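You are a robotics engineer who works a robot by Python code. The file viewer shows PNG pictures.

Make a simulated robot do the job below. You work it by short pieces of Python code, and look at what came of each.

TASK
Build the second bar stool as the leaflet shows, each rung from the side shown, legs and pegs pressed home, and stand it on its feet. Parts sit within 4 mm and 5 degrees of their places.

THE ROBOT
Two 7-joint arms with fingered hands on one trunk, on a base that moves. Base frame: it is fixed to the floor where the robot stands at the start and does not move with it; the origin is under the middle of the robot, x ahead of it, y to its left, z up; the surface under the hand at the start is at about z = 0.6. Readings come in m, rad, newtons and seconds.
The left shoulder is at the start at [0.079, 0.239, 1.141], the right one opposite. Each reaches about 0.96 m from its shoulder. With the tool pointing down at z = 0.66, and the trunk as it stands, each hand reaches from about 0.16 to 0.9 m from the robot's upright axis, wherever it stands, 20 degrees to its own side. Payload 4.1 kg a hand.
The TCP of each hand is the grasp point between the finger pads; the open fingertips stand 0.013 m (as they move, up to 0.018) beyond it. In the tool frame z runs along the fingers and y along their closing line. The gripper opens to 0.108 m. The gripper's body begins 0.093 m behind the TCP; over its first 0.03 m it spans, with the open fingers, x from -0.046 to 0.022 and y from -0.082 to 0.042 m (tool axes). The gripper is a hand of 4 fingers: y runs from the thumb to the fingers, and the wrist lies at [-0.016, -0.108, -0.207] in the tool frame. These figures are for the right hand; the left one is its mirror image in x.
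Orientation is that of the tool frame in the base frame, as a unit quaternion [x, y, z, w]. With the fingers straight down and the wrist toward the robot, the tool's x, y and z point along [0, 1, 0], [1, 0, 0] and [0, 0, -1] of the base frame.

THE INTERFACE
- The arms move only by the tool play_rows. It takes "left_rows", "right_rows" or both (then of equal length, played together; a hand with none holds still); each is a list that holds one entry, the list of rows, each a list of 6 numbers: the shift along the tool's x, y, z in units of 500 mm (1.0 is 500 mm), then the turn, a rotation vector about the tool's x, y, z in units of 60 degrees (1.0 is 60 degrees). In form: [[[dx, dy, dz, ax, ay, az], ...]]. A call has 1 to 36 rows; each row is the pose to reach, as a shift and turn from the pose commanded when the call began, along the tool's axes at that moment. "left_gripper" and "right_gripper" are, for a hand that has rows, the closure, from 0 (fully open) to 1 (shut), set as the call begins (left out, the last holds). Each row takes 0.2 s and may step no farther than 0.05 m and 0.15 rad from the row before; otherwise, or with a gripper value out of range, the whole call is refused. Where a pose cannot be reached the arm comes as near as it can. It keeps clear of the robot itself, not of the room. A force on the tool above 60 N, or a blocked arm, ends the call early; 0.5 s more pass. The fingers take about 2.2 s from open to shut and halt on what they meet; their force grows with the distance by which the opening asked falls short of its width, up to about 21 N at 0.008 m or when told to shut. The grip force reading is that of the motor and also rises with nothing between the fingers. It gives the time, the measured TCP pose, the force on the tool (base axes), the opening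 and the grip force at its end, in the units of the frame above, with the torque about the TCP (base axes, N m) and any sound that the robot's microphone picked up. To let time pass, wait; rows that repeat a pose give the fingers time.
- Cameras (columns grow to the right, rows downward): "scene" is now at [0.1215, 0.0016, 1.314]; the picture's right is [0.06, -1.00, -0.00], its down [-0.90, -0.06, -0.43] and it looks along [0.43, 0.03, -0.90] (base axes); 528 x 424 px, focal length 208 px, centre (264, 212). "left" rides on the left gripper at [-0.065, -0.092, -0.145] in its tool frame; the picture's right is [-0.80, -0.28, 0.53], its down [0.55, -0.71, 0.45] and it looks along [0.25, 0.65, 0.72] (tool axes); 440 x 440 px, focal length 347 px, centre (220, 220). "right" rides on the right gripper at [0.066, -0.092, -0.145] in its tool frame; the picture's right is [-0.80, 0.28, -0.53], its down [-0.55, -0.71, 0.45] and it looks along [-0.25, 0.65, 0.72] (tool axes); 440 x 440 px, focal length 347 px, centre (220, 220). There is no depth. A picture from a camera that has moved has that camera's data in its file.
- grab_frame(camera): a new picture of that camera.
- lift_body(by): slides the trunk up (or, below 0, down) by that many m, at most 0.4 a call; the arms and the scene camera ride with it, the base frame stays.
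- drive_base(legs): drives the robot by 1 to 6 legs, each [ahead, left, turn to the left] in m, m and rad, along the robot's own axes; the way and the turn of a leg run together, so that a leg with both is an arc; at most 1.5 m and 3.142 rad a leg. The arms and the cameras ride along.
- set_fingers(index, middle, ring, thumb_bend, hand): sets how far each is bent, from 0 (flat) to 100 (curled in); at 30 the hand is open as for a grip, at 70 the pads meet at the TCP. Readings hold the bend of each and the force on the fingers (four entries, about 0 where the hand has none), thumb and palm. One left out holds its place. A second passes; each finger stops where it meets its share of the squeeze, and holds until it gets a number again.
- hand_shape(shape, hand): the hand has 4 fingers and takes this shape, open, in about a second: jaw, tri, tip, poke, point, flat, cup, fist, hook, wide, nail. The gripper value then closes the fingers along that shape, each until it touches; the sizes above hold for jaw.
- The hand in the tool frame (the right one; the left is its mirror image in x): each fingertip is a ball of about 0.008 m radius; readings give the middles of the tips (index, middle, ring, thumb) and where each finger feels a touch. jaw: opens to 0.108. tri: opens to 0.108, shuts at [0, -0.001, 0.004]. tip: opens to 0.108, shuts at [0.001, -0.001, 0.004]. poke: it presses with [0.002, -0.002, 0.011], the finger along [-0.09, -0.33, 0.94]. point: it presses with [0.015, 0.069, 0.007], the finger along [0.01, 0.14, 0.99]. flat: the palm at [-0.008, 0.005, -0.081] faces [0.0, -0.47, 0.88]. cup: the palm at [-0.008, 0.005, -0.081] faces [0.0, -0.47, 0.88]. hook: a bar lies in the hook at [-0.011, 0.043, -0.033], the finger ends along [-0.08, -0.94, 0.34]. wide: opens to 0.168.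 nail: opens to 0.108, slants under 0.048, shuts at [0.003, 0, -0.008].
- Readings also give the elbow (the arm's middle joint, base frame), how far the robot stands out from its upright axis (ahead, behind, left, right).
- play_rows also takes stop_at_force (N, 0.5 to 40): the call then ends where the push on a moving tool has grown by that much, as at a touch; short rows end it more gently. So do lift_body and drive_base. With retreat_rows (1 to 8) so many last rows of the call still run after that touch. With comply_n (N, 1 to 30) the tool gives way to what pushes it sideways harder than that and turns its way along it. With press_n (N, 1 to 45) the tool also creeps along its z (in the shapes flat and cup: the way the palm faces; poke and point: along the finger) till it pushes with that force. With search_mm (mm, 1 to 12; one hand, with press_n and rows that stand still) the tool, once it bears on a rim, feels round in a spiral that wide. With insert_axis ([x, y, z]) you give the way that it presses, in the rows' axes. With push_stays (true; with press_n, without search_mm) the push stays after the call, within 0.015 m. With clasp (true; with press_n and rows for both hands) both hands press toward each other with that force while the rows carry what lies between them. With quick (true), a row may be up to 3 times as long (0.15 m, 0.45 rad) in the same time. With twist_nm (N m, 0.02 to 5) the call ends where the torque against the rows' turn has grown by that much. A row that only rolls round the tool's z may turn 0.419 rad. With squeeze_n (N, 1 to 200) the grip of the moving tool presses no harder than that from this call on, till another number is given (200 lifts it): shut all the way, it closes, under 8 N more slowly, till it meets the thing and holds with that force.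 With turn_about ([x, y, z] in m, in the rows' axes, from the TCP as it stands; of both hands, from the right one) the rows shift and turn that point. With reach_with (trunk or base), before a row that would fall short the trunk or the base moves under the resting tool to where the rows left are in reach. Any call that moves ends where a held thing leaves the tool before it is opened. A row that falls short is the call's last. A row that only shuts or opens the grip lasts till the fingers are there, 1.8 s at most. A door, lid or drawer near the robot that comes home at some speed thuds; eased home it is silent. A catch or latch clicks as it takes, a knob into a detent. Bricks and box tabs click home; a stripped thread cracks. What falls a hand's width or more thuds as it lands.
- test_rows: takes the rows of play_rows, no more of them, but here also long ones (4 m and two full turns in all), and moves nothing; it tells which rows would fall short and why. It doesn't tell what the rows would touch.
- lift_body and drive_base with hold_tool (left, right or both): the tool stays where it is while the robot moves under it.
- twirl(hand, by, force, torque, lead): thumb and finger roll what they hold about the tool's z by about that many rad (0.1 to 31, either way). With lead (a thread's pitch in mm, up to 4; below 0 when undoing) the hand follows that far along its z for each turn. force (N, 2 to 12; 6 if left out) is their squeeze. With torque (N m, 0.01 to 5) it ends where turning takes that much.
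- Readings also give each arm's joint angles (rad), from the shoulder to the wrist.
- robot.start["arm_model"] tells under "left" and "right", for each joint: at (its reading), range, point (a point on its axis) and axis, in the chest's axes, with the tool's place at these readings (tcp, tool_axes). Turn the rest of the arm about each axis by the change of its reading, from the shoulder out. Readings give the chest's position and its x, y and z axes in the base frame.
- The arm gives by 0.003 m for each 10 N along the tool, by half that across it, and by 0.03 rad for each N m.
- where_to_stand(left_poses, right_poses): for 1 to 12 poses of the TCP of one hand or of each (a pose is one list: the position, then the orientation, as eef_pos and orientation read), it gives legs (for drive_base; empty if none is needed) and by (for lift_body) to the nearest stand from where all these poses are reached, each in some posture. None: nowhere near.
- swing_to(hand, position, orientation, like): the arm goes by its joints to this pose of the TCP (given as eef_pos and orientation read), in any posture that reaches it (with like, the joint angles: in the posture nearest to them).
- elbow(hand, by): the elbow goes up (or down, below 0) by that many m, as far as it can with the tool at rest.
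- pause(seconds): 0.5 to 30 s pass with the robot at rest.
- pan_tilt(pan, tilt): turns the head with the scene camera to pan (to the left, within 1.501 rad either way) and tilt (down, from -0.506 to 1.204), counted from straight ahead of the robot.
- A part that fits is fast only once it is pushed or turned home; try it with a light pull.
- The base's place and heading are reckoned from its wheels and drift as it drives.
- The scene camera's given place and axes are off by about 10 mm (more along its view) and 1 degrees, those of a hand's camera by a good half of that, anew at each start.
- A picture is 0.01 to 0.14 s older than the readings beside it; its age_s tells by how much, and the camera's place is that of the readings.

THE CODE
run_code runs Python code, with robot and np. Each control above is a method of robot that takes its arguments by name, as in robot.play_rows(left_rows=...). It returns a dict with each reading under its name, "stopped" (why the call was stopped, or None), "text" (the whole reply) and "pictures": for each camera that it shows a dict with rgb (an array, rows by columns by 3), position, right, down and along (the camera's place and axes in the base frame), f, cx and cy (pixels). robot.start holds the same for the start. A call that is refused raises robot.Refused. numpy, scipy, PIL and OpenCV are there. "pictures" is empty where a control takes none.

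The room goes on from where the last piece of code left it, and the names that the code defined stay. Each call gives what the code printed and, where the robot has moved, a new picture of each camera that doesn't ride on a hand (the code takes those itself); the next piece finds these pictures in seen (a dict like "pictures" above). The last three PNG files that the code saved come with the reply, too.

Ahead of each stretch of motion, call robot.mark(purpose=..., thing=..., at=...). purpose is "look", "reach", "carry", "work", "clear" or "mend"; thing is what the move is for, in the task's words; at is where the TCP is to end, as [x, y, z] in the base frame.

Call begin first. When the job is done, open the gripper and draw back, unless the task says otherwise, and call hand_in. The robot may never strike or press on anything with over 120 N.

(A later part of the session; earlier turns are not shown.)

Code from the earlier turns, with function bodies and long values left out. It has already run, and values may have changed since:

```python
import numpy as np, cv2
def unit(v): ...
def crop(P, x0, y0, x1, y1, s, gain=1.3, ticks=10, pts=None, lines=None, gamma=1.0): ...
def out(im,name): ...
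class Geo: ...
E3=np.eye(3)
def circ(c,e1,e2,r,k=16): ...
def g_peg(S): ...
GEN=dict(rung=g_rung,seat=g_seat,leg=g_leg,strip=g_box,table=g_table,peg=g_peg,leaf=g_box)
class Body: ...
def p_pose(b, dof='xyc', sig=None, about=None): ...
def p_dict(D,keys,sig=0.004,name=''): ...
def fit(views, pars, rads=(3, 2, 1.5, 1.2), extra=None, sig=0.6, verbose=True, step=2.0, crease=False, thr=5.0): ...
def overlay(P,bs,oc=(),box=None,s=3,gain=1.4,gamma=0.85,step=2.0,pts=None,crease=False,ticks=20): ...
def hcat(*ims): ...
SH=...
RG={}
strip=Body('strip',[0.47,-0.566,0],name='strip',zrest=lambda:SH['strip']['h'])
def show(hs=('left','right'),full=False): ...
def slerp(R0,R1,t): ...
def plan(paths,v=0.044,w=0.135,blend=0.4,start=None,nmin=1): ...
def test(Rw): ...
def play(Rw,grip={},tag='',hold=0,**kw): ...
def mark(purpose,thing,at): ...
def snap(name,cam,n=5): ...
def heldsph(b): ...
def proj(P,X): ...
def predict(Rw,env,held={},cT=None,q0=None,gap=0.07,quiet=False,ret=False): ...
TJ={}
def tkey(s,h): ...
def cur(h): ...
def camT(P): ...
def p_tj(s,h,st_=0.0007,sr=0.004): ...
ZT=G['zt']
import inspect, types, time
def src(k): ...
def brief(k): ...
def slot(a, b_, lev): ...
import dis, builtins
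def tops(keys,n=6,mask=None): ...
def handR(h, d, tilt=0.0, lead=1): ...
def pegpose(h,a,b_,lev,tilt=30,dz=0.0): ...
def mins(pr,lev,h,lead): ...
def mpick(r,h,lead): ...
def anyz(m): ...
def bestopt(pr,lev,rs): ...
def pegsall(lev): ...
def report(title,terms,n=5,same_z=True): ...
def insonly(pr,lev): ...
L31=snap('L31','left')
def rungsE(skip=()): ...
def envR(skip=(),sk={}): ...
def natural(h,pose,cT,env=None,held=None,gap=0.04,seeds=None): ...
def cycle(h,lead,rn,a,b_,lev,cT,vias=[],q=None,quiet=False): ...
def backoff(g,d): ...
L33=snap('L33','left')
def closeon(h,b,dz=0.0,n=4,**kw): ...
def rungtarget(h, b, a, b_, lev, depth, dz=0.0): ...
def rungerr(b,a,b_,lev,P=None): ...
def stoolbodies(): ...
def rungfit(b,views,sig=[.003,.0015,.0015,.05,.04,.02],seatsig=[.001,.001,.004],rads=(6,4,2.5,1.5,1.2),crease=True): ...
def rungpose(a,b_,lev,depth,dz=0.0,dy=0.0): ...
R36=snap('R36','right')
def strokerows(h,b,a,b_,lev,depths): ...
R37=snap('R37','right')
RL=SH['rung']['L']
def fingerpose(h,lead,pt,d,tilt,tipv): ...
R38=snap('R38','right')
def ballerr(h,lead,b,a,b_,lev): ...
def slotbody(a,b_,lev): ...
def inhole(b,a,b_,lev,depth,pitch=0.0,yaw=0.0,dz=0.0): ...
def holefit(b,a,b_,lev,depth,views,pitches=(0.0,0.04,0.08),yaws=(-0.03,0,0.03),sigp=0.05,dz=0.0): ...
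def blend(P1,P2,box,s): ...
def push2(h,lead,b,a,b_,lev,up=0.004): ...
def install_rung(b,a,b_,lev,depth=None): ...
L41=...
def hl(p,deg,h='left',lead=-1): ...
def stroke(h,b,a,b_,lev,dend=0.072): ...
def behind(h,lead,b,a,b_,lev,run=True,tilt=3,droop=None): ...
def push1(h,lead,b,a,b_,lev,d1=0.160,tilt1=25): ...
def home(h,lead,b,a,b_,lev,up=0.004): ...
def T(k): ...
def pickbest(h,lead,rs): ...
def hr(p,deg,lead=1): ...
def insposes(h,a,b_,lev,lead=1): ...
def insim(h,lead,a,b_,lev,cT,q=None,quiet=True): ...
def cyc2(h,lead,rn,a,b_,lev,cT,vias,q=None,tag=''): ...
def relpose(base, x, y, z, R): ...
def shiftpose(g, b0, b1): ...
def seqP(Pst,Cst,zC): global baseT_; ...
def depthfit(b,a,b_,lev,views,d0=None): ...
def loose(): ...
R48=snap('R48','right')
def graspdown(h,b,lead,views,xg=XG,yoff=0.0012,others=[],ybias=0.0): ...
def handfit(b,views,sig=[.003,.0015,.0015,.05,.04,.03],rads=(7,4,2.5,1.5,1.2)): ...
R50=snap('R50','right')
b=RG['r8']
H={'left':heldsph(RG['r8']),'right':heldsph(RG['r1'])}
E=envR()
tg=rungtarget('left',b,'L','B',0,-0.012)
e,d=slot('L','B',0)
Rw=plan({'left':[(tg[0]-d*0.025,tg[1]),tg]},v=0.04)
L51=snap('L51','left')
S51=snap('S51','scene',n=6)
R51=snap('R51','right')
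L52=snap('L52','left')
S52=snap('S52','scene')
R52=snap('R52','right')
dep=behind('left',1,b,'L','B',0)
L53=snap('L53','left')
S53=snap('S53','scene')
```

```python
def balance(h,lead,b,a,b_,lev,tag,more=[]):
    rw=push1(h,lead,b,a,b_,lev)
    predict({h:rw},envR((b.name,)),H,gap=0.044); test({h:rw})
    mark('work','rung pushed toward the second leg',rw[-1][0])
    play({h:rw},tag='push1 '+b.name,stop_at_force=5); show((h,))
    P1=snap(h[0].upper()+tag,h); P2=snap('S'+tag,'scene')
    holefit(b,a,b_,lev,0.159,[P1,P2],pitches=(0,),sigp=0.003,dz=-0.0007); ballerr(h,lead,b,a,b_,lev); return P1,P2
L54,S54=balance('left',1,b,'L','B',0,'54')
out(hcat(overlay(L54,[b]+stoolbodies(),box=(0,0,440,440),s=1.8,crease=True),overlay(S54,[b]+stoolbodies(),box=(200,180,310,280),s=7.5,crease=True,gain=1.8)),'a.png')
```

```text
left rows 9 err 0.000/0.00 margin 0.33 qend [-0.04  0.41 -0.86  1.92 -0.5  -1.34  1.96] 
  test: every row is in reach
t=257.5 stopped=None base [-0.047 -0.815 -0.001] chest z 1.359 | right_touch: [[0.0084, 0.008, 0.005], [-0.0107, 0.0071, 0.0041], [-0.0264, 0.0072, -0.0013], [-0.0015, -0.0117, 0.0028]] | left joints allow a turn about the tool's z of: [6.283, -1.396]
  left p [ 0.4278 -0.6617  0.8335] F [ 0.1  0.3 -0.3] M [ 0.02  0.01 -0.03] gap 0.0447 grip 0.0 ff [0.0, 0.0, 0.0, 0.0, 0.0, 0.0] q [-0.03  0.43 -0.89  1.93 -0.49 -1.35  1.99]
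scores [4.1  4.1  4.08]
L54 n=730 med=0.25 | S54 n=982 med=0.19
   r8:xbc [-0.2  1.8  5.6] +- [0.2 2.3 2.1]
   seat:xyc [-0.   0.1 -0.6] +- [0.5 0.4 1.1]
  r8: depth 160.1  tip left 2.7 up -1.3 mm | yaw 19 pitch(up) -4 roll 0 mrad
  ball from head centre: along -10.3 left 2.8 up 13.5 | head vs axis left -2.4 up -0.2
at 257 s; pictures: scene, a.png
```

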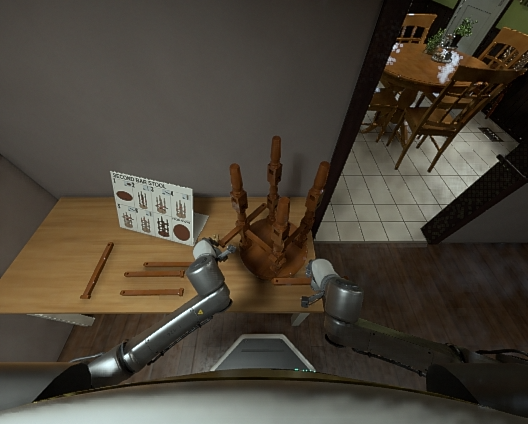

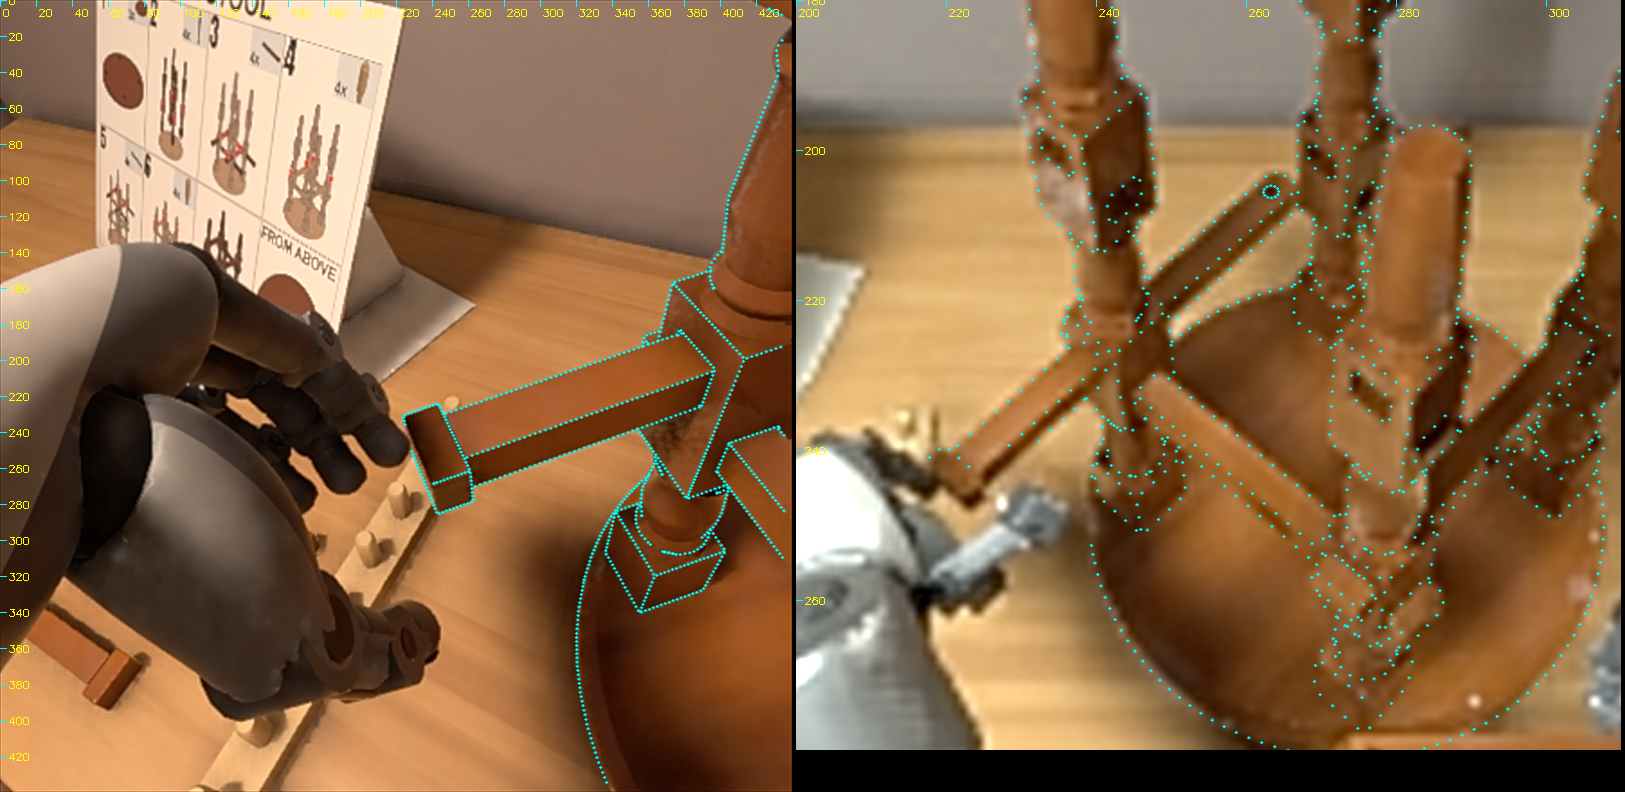

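```python
dep=home('left',1,b,'L','B',0)
L55=snap('L55','left'); S55=snap('S55','scene')
dep=depthfit(b,'L','B',0,[L55,S55],min(dep,RL))
out(hcat(overlay(L55,[b]+stoolbodies(),box=(0,0,440,440),s=1.8,crease=True),overlay(S55,[b]+stoolbodies(),box=(200,170,320,280),s=7,crease=True,gain=1.8)),'a.png')
```

```text
left rows 10 err 0.000/0.00 margin 0.59 qend [ 0.17  0.26 -0.89  1.71 -0.44 -1.37  1.98] FL:cam@9=0.028 BL:fing@9=0.006 FL0:fing@9=0.037
t=262.1 stopped=stopped in row 10 (left hand): the force on the tool changed by as much as was asked; the commanded pose now lies on the row's line, as far along as the tool got base [-0.047 -0.815 -0.001] chest z 1.359 | left_touch: [[-0.0132, 0.0312, 0.0135], None, None, None] | right_touch: [[0.0102, 0.0078, 0.0035], [-0.0099, 0.0072, 0.0046], [-0.0274, 0.0077, 0.0], [-0.0019, -0.0139, 0.0027]] | left joints allow a turn about the tool's z of: [6.283, -0.873] | stopped in row 10 (left hand): the force on the tool changed by as much as was asked; the commanded pose now lies on the row's line, as far along as the tool got
  left p [ 0.4948 -0.7241  0.8324] F [-0.2  0.2 -0.3] M [ 0.01 -0.02  0.06] gap 0.0454 grip 0.0 ff [1.0, 0.0, 0.0, 0.0, 0.1, 0.1] q [ 0.14  0.27 -0.89  1.73 -0.45 -1.38  1.98]
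  depth by finger 0.2492 ball over edge 0.0029
L55 n=1005 med=0.22 | S55 n=855 med=0.20
   r8:xyz [ 0.9  0.2 -0.8] +- [0.1 0.2 0.3]
   seat:xyc [-0.1 -0.1  0.3] +- [0.4 0.4 1.2]
  r8: depth 250.1  tip left 0.2 up -1.4 mm | yaw -0 pitch(up) 0 roll 0 mrad
at 262 s; pictures: scene, a.png
```

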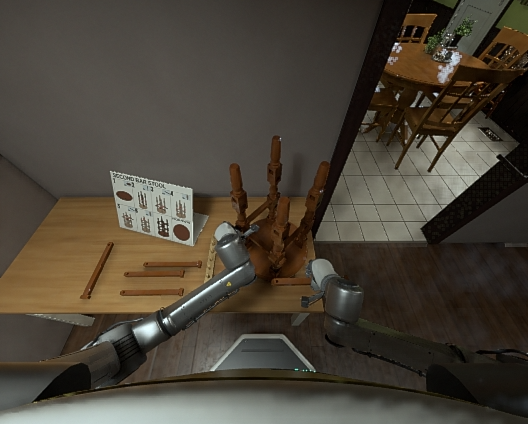

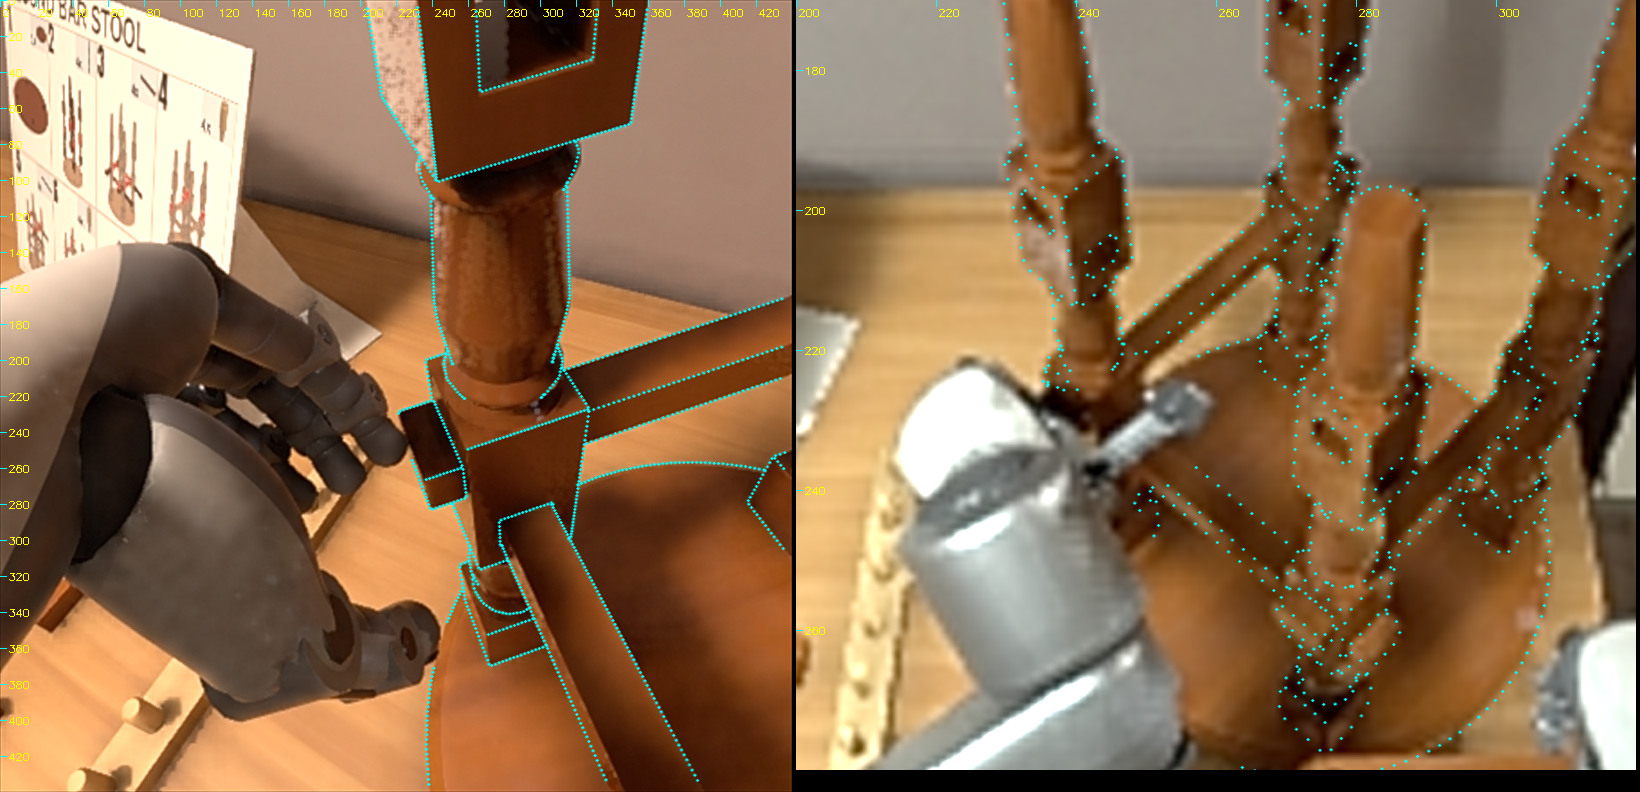

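```python
install_rung(RG['r8'],'L','B',0,min(dep,RL))
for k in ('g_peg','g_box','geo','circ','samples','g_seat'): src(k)
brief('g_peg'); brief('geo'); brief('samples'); print(GEN.keys(), strip.t, strip.R, strip.zrest())
out(hcat(crop(L53,230,180,380,430,3.6,gain=1.2),crop(L33,200,230,440,400,4,gain=1.1)),'a.png')
```

```text
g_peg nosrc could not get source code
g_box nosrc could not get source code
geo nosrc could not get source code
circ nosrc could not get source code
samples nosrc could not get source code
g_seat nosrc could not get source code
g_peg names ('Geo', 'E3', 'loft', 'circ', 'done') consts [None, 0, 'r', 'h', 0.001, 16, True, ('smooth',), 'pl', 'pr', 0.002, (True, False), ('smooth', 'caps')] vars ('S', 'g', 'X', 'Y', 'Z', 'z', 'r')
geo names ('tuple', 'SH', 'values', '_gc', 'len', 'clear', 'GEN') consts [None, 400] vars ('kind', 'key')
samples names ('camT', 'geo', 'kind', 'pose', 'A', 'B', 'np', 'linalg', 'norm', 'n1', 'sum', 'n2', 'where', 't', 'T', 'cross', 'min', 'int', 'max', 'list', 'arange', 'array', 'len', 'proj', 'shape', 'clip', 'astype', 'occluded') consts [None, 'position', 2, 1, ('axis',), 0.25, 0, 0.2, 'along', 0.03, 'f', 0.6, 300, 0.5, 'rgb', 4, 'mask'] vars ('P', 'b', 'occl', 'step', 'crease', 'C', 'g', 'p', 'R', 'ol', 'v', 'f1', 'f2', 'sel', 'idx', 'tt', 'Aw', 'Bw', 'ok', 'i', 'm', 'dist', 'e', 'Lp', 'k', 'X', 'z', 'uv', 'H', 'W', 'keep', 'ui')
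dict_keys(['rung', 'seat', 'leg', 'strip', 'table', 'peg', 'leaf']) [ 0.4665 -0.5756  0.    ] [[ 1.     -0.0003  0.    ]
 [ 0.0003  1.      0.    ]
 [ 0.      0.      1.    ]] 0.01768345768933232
at 262 s; pictures: a.png
```

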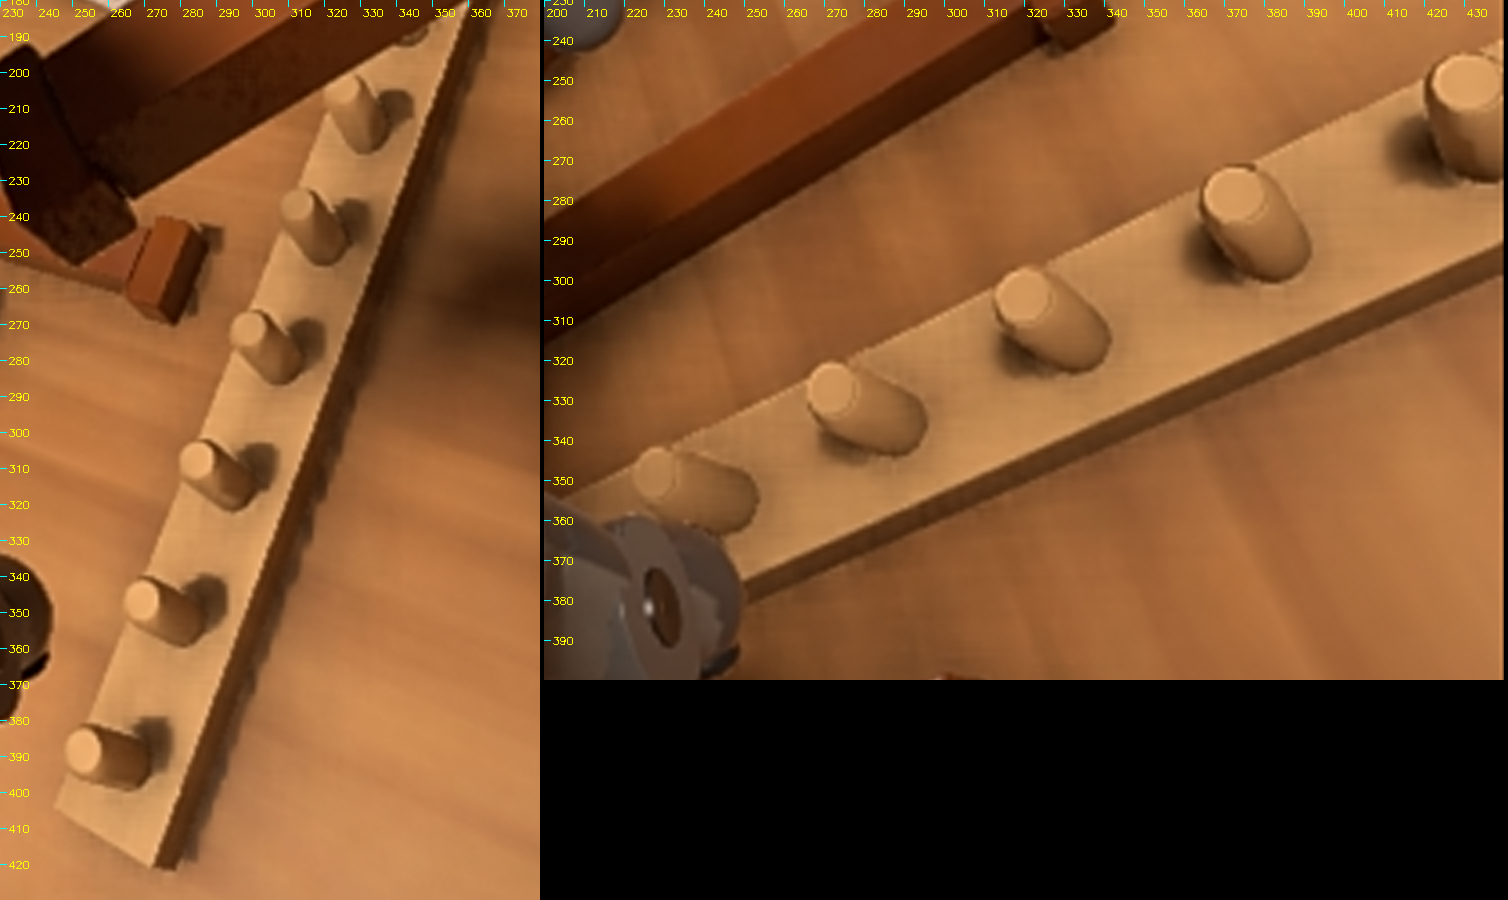

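```python
for i_ in dis.get_instructions(g_peg): print(i_.opname.replace('LOAD_','L').replace('_FAST','F'),i_.argrepr,end='; ')
print(); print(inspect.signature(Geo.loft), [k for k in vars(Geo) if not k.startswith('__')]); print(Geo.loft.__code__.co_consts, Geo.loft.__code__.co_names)
out(hcat(crop(L31,10,10,55,55,14,gain=1.0),crop(L54,175,20,220,70,13,gain=1.0)),'a.png')
```

```text
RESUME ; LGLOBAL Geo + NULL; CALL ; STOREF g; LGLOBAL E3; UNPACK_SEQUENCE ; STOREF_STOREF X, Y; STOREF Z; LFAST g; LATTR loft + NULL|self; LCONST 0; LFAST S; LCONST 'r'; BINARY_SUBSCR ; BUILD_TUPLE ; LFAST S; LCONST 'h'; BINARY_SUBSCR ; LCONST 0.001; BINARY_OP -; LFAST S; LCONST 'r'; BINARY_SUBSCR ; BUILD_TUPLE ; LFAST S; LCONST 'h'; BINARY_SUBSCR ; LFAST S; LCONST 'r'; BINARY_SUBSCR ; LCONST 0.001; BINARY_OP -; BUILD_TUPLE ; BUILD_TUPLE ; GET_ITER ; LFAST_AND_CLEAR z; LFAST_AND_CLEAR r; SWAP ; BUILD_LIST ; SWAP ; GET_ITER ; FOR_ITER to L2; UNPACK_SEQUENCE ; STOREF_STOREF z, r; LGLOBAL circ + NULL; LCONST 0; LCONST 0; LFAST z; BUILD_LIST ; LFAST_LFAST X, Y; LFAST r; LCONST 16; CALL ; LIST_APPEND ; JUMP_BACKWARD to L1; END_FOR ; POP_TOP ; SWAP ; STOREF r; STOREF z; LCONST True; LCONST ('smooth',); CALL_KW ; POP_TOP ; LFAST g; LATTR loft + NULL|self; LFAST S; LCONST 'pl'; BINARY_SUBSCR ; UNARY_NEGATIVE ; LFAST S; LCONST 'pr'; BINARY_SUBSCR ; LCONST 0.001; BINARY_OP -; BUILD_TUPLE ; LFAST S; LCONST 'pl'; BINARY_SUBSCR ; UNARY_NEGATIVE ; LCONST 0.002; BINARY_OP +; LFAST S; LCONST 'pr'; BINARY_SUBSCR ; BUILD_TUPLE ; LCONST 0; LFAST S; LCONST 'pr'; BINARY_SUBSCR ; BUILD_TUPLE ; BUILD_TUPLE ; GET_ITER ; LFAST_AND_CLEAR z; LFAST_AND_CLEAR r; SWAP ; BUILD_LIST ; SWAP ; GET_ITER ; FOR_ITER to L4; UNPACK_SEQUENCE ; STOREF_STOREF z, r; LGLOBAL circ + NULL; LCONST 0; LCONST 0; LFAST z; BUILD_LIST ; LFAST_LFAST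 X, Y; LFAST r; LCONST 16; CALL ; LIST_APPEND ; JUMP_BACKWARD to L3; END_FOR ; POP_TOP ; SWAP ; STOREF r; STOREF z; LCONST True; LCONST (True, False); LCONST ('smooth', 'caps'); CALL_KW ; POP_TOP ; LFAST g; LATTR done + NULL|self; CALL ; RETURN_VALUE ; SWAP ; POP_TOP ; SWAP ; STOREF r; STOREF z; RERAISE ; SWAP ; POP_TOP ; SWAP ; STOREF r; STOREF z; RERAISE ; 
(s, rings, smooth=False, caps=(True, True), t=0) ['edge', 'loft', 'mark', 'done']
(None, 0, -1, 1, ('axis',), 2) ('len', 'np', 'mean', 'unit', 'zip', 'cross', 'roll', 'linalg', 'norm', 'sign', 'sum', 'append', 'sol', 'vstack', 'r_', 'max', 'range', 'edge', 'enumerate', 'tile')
at 262 s; pictures: a.png
```

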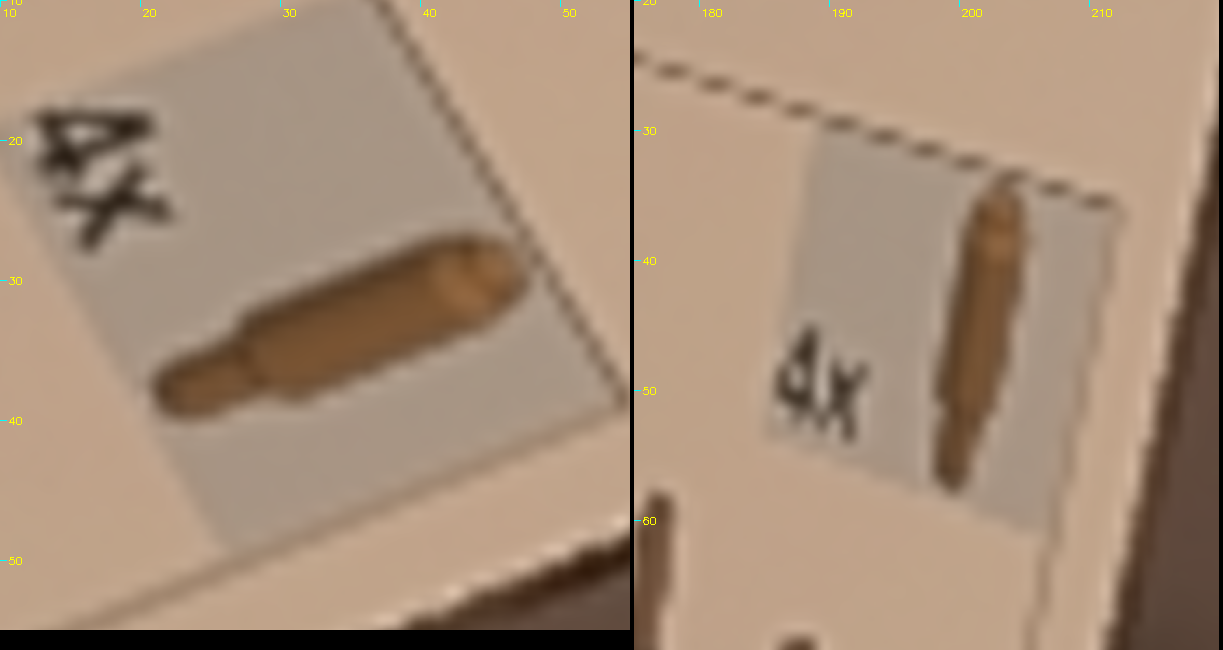

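```python
def g_peg(S):
    g=Geo(); X,Y,Z=E3
    g.loft([circ([0,0,z],X,Y,r,16) for z,r in ((0,S['r']),(S['h']-S['ct'],S['r']),(S['h'],S['rt']))],smooth=True)
    g.loft([circ([0,0,z],X,Y,r,16) for z,r in ((-S['pl'],S['pr']-0.0012),(-S['pl']+0.002,S['pr']),(0,S['pr']))],smooth=True,caps=(True,False))
    return g.done()
GEN['peg']=g_peg; SH['peg']=dict(r=0.0065,h=0.026,ct=0.005,rt=0.005,pr=0.0042,pl=0.015)
VP=[L33,L41,R36,R37,R38,R48,L51,L53,L54]
PG={i:Body('peg',np.array([-0.14+0.04*i,0,0.]),np.eye(3),strip,'p%d'%i,None) for i in range(8)}
Vs=[(P,[strip],list(PG.values())) for P in (L33,L41,R48,L53)]
# held rungs of those moments hide parts of some pictures: use the free ones
def jit2(V): return [p_tj(P['state'],P['cam'],0.0015,0.004) for P,_,_ in V]
fit(Vs,[p_pose(strip,'xyc',sig=[.005,.005,.02]),p_dict(SH['strip'],['a','b','h'],0.004,'strip')]+jit2(Vs),rads=(5,3,2,1.5),crease=True)
print(strip.pose(),SH['strip'])
out(hcat(overlay(L53,[strip]+list(PG.values()),box=(230,180,380,430),s=3.6,gain=1.2,crease=True),overlay(L33,[strip]+list(PG.values()),box=(200,230,440,400),s=4,gain=1.1,crease=True)),'a.png')
out(hcat(overlay(R48,[strip]+list(PG.values()),box=(70,250,270,380),s=4,gain=1.2,crease=True),overlay(L41,[strip]+list(PG.values()),box=(220,330,440,440),s=3.5,gain=1.2,crease=True)),'b.png')
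```

```text
L33 n=346 med=0.07 | L41 n=99 med=0.09 | R48 n=149 med=0.11 | L53 n=345 med=0.08
   strip:xyc [ 5.6 -1.4  0.1] +- [1.1 0.8 2.1]
   strip['a', 'b', 'h'] [328.1  33.7   0. ] +- [1.2 0.1 0.2]
(array([ 0.4721, -0.5769,  0.5995]), array([[ 1.    , -0.0004,  0.    ],
       [ 0.0004,  1.    ,  0.    ],
       [ 0.    ,  0.    ,  1.    ]])) {'a': 0.3281460602581029, 'b': 0.03368465604660602, 'h': 3.2022938638569986e-05}
at 262 s; pictures: a.png, b.png
```

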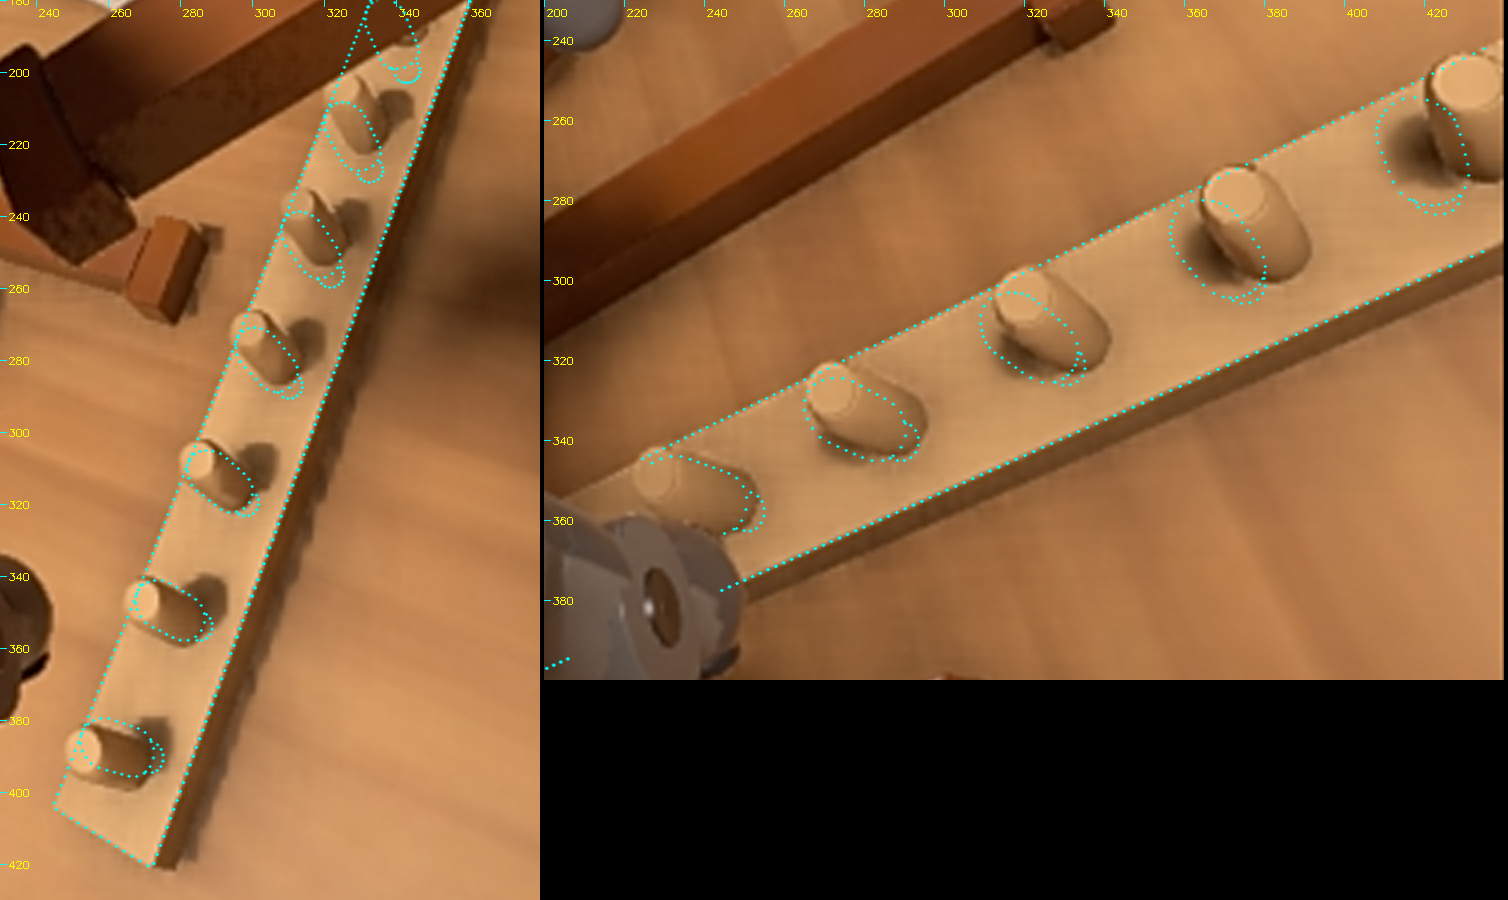

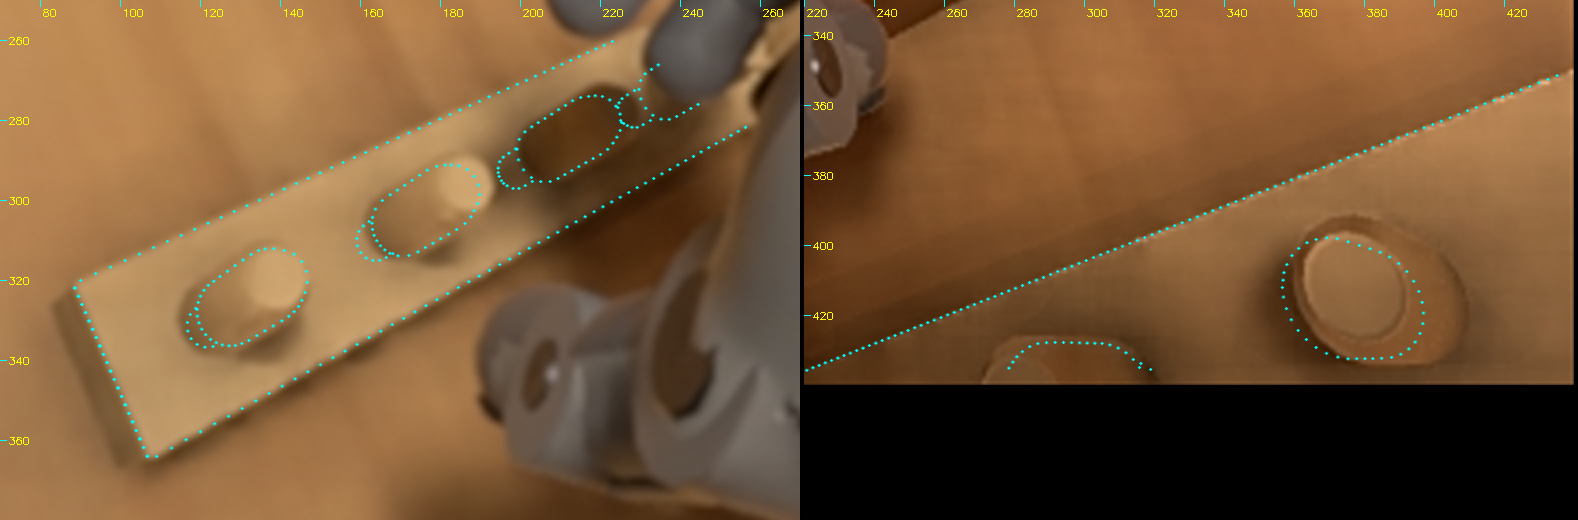

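```python
def rayT(P,u,v):
    C=camT(P); d=np.array(C['along'])+np.array(C['right'])*(u-C['cx'])/C['f']+np.array(C['down'])*(v-C['cy'])/C['f']; return np.array(C['position']),unit(d)
def tri(obs):
    A=np.zeros((3,3)); B=np.zeros(3); rs=[rayT(*o) for o in obs]
    for o,d in rs: M=np.eye(3)-np.outer(d,d); A+=M; B+=M@o
    X=np.linalg.solve(A,B); return X,[round(1000*np.linalg.norm(np.cross(X-o,d)),1) for o,d in rs]
for P in (L33,L41,R48,L53): TJ.pop(tkey(P['state'],P['cam']),None)
print(proj(camT(L53),np.array([0.33,-0.575,0.64])), rayT(L53,253.5,388))
for obs in ([(L53,253.5,388),(L33,431,250.5),(R48,139,320)],[(L53,269.5,347.5),(L33,372.5,278.5),(R48,186,296),(L41,377,411)],[(L53,285,308),(L33,320,304)],[(L53,299,272),(L33,272,328)],[(L53,313,238),(L33,228,348.5)],
            [(L53,245,404),(R48,88,321)],[(L53,272,420),(R48,107,364.5)]):
    X,r=tri(obs); print(X-[0,0,ZT],r)
```

```text
[[256.7888 386.1297]] (array([ 0.3597, -0.7272,  0.9717]), array([-0.0888,  0.4209, -0.9028]))
[ 0.3262 -0.5772  0.0473] [np.float64(2.1), np.float64(0.5), np.float64(1.7)]
[ 0.3871 -0.5768  0.0458] [np.float64(20.3), np.float64(21.3), np.float64(18.3), np.float64(57.8)]
[ 0.4062 -0.5768  0.0492] [np.float64(0.9), np.float64(0.9)]
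[ 0.4459 -0.5764  0.0486] [np.float64(0.5), np.float64(0.5)]
[ 0.4857 -0.577   0.0483] [np.float64(0.5), np.float64(0.5)]
[ 0.3065 -0.5605  0.0161] [np.float64(1.7), np.float64(1.7)]
[ 0.3069 -0.5922  0.0162] [np.float64(1.9), np.float64(1.9)]
at 262 s; pictures: none, as the robot has not moved
```

```python
SH['strip'].update(a=0.32,b=0.032,h=0.016); strip.t=np.array([0.4662,-0.5766,0.]); strip.R=np.eye(3); SH['peg'].update(h=0.032,r=0.0062,rt=0.0046,ct=0.006)
pg=list(PG.values())
Vs=[(P,[strip]+pg,[]) for P in (L33,L41,R48)]+[(L53,[strip]+pg[:6],[])]
fit(Vs,[p_pose(strip,'xyc',sig=[.002,.002,.01]),p_dict(SH['strip'],['b','h'],0.001,'strip'),p_dict(SH['peg'],['r','h','ct','rt'],0.002,'peg')]+jit2(Vs),rads=(4,2.5,1.5,1.2),crease=True,step=1.0,thr=3.0)
fit(Vs,[p_pose(p_,'xyab',sig=[.0005,.0005,.01,.01]) for p_ in pg[:6]]+[p_dict(SH['peg'],['r','h','ct','rt'],0.002,'peg')]+jit2(Vs),rads=(1.5,1.2),crease=True,step=1.0,thr=3.0)
print(strip.pose(),SH['strip'],SH['peg'])
out(hcat(overlay(L53,[strip]+pg,box=(230,180,380,430),s=3.6,gain=1.2,crease=True),overlay(L33,[strip]+pg,box=(200,230,440,400),s=4,gain=1.1,crease=True)),'a.png')
out(hcat(overlay(R48,[strip]+pg,box=(70,250,270,380),s=4,gain=1.2,crease=True),overlay(L41,[strip]+pg,box=(220,330,440,440),s=3.5,gain=1.2,crease=True)),'b.png')
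```

```text
L33 n=971 med=0.09 | L41 n=256 med=0.14 | R48 n=539 med=0.15 | L53 n=978 med=0.09
   strip:xyc [-0.4 -0.5  0.1] +- [0.7 0.7 2. ]
   strip['b', 'h'] [32.  17.3] +- [0.  0.2]
   peg['r', 'h', 'ct', 'rt'] [ 7.  30.1  5.3  4.9] +- [0.  0.5 0.5 0.2]
L33 n=978 med=0.09 | L41 n=256 med=0.13 | R48 n=543 med=0.13 | L53 n=973 med=0.09
   p0:xyab [ 0.   0.1  1.6 -6.5] +- [0.1 0.1 5.  4.9]
   p1:xyab [-0.1  0.1  2.4  2. ] +- [0.1 0.1 4.8 4.8]
   p2:xyab [-0.   0.   5.9 -2. ] +- [0.1 0.1 4.9 5.5]
   p3:xyab [0.  0.  1.9 7.5] +- [0.1 0.1 4.1 4.7]
   p4:xyab [0.1 0.  4.7 0.5] +- [0.2 0.1 5.1 6.4]
   p5:xyab [ 0.1  0.1 -1.2 -2.6] +- [0.3 0.2 8.3 8.5]
   peg['r', 'h', 'ct', 'rt'] [ 7.  30.1  5.   4.9] +- [0.  0.4 0.5 0.2]
(array([ 0.4658, -0.5771,  0.6168]), array([[ 1.    , -0.0001,  0.    ],
       [ 0.0001,  1.    ,  0.    ],
       [ 0.    ,  0.    ,  1.    ]])) {'a': 0.32, 'b': 0.032002314603802685, 'h': 0.017313693127009422} {'r': 0.006976881030438156, 'h': 0.030132311269662725, 'ct': 0.005037112240601478, 'rt': 0.004890340235662244, 'pr': 0.0042, 'pl': 0.015}
at 262 s; pictures: a.png, b.png
```

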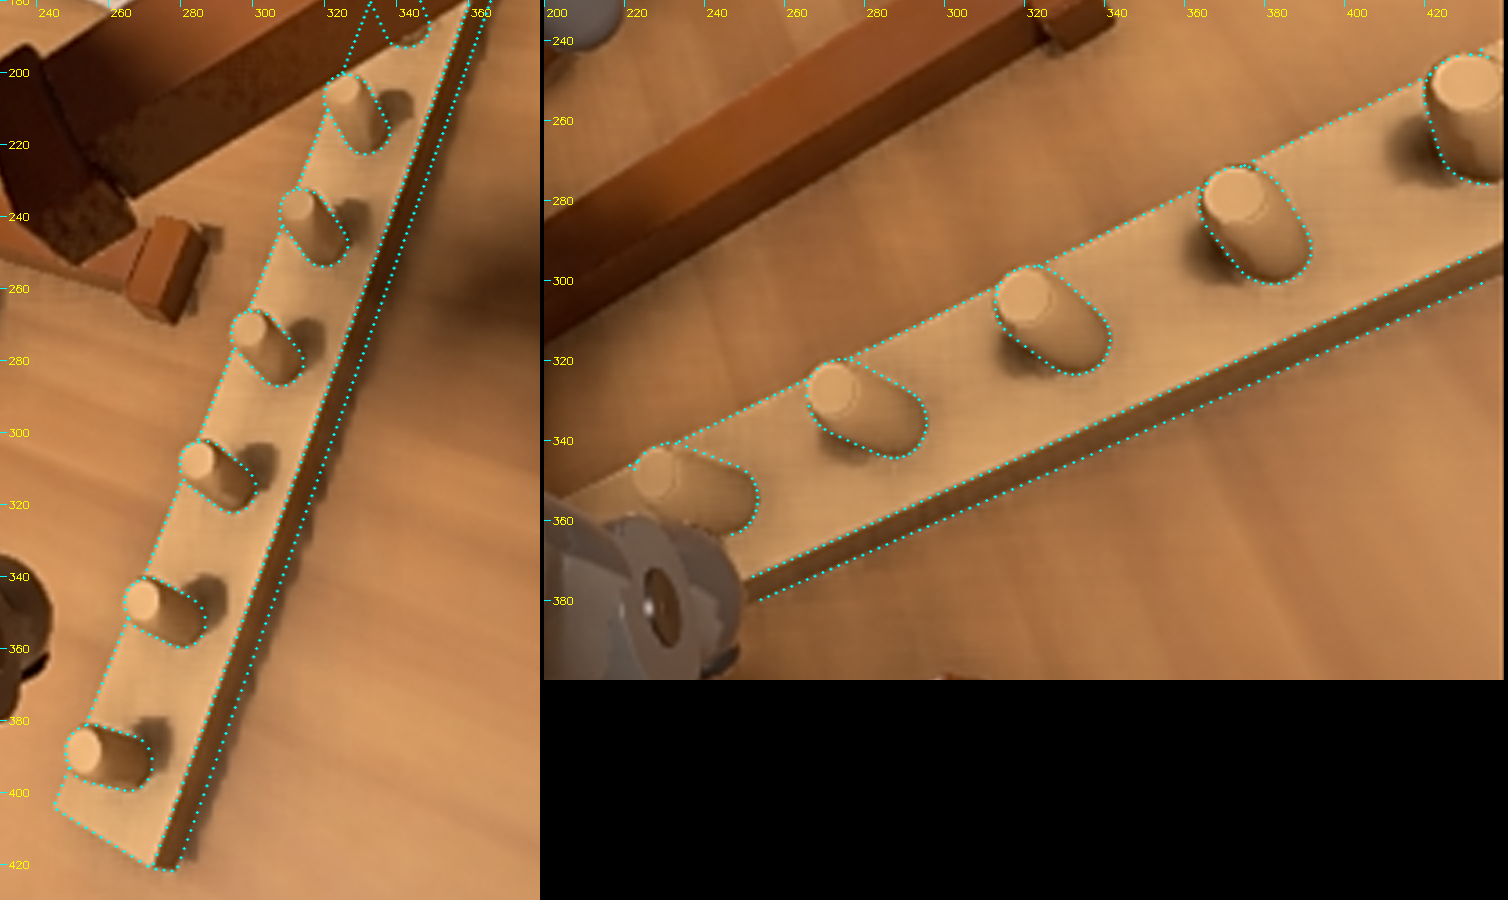

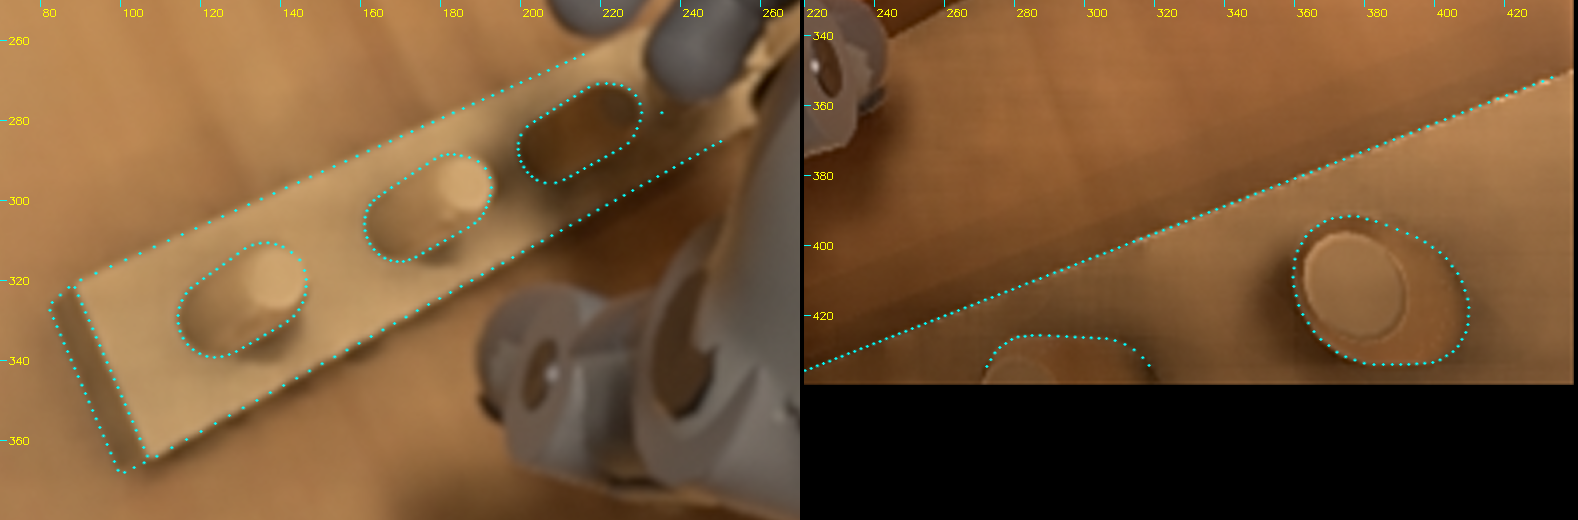

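```python
for p_ in pg: p_.t[1]=0; p_.R=np.eye(3)
b=RG['r1']; c=cur('left'); e,d=slot('L','B',0); E=envR()
TP=np.radians(20); wl=(np.array([0.345,-0.572,0.745]),handR('left',d,TP,1))
tg=rungtarget('right',b,'R','B',0,-0.012); e2,d2=slot('R','B',0); cr=cur('right')
Rw=plan({'left':[(c[0]-d*0.09,c[1]),wl],'right':[(np.array([0.37,-1.12,0.80]),slerp(cr[1],tg[1],0.55)),(tg[0]-d2*0.025,tg[1]),tg]},v=0.04,w=0.11); predict(Rw,E,H,gap=0.04); test(Rw)
mark('carry','rung to the lower low hole of the right leg',tg[0])
play(Rw,tag='carry r1'); show()
R56=snap('R56','right'); S56=snap('S56','scene',n=6); L56=snap('L56','left')
rungfit(b,[R56,S56]); rungerr(b,'R','B',0)
out(hcat(overlay(R56,[b]+stoolbodies(),box=(0,0,440,440),s=1.8,crease=True),overlay(S56,[b]+stoolbodies(),box=(240,180,370,300),s=6.5,crease=True,gain=1.8)),'a.png')
```

```text
left rows 10 err 0.000/0.00 margin 0.60 qend [-0.21  0.59 -0.88  1.81 -0.57 -1.11  2.13] FL:cam@0=0.038 BL:fing@0=0.024 FL0:fing@0=0.047 LB0:fing@0=0.011
  right rows 10 err 0.000/0.00 margin 0.40 qend [ 0.12  0.65 -0.84  1.8  -0.12 -1.42  1.67] FL:held@1=0.038 FR:held@9=0.003 FR0:held@9=0.022 FL0:held@2=0.030 body:wr@0=0.057
  test: every row is in reach
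t=264.6 stopped=None base [-0.047 -0.815 -0.001] chest z 1.360 | right_touch: [[0.0105, 0.0084, 0.0041], [-0.009, 0.0067, 0.0037], [-0.0265, 0.0071, -0.0003], [-0.0015, -0.0128, 0.0036]] | left joints allow a turn about the tool's z of: [3.491, -1.92] | right joints allow a turn about the tool's z of: [1.745, -6.283]
  left p [ 0.3428 -0.5745  0.7451] F [ 0.3 -0.5  0. ] M [-0.01  0.03  0.  ] gap 0.0454 grip 0.0 ff [0.1, 0.0, 0.0, 0.0, 0.0, 0.1] q [-0.23  0.58 -0.87  1.82 -0.58 -1.1   2.11]
  right p [ 0.4501 -1.1249  0.791 ] F [-0.4 -0.5 -0.5] M [-0.04 -0.01  0.03] gap 0.0139 grip 21.2 ff [10.2, 4.9, 3.2, 0.1, 18.4, 0.0] q [ 0.12  0.65 -0.84  1.81 -0.12 -1.43  1.67]
R56 n=481 med=0.28 | S56 n=991 med=0.19
   r1:xyzabc [ -0.6  -1.2  -1.5  -6.9  17.  -18.7] +- [0.2 0.1 0.2 3.1 2.3 1.4]
   seat:xyc [-0.5 -0.2  0.1] +- [0.5 0.5 1.2]
  r1: depth -12.0  tip left 3.1 up 5.2 mm | yaw 18 pitch(up) 13 roll -2 mrad
at 265 s; pictures: scene, a.png
```

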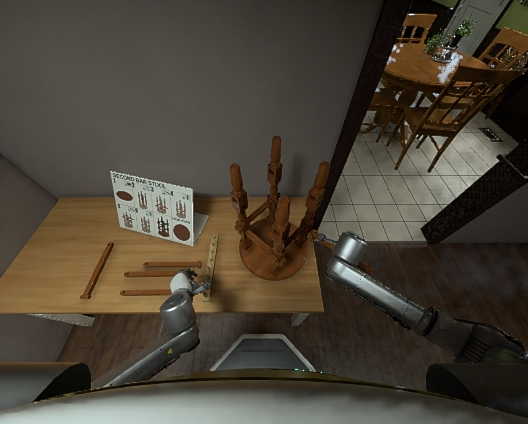

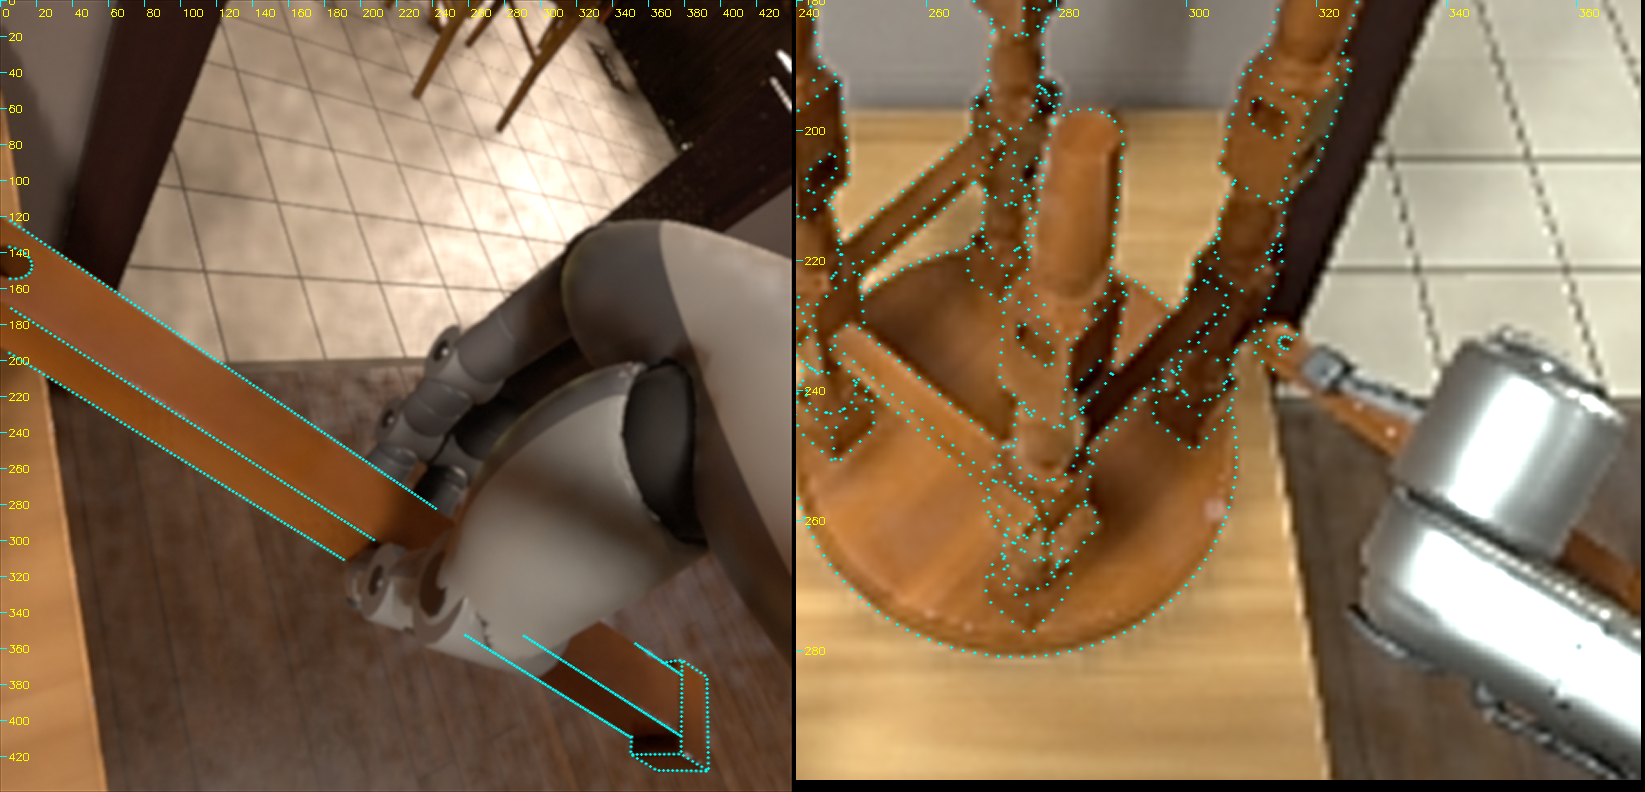

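```python
k56=(b.t.copy(),b.R.copy())
out(hcat(blend(R50,R56,(0,100,440,440),2),crop(R56,0,110,110,240,5,gain=1.5)),'a.png')
for Pv in (R50,R56):
    b.t,b.R=k56[0].copy(),k56[1].copy(); handfit(b,[Pv],rads=(3,2,1.5,1.2))
    V=[(Pv,[b],[])]; fit(V,[p_pose(b,'xyzabc',sig=[.003,.0015,.0015,.05,.04,.03],about=[0.115,0,0])],rads=(2,1.5,1.2),crease=False); print(b.t+b.R[:,0]*0.115,b.R[:,0],b.R[:,1]); rungerr(b,'R','B',0)
```

```text
R50 n=442 med=0.17
   r1:xyzabc [  0.5   1.1   1.4   6.5 -15.6  17.9] +- [0.2 0.1 0.2 2.7 2.2 1.4]
r1 in hand [ 0.0001 -0.0028  0.0045] axis [ 0.9996  0.0271 -0.0025] side [ 0.0271 -0.9996  0.0126]
R50 n=314 med=0.18
   r1:xyzabc [ -0.1  -0.1  -0.1 -13.6   3.8  -1.8] +- [0.2 0.2 0.2 8.6 3.2 2. ]
[-0.     -0.0029  0.0044] [ 0.9997  0.0253 -0.0067] [ 0.0254 -0.9993  0.0261]
  r1: depth -11.5  tip left 0.0 up 2.2 mm | yaw 2 pitch(up) 1 roll -10 mrad
R56 n=483 med=0.25
   r1:xyzabc [-0.1 -0.1 -0.1 -0.8  0.8 -0.5] +- [0.2 0.1 0.2 3.1 2.3 1.4]
r1 in hand [-0.0005 -0.004   0.0029] axis [ 0.9998  0.0086 -0.0191] side [ 0.009  -0.9998  0.0196]
R56 n=333 med=0.21
   r1:xyzabc [ 0.3  0.4  0.6 25.8 -5.2  2.2] +- [0.2 0.2 0.3 9.8 3.  1.8]
[-0.0001 -0.0035  0.0035] [ 0.9998  0.0112 -0.0136] [ 0.0111 -0.9999 -0.0062]
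  r1: depth -11.8  tip left 2.5 up 4.1 mm | yaw 16 pitch(up) 8 roll 23 mrad
at 265 s; pictures: a.png
```

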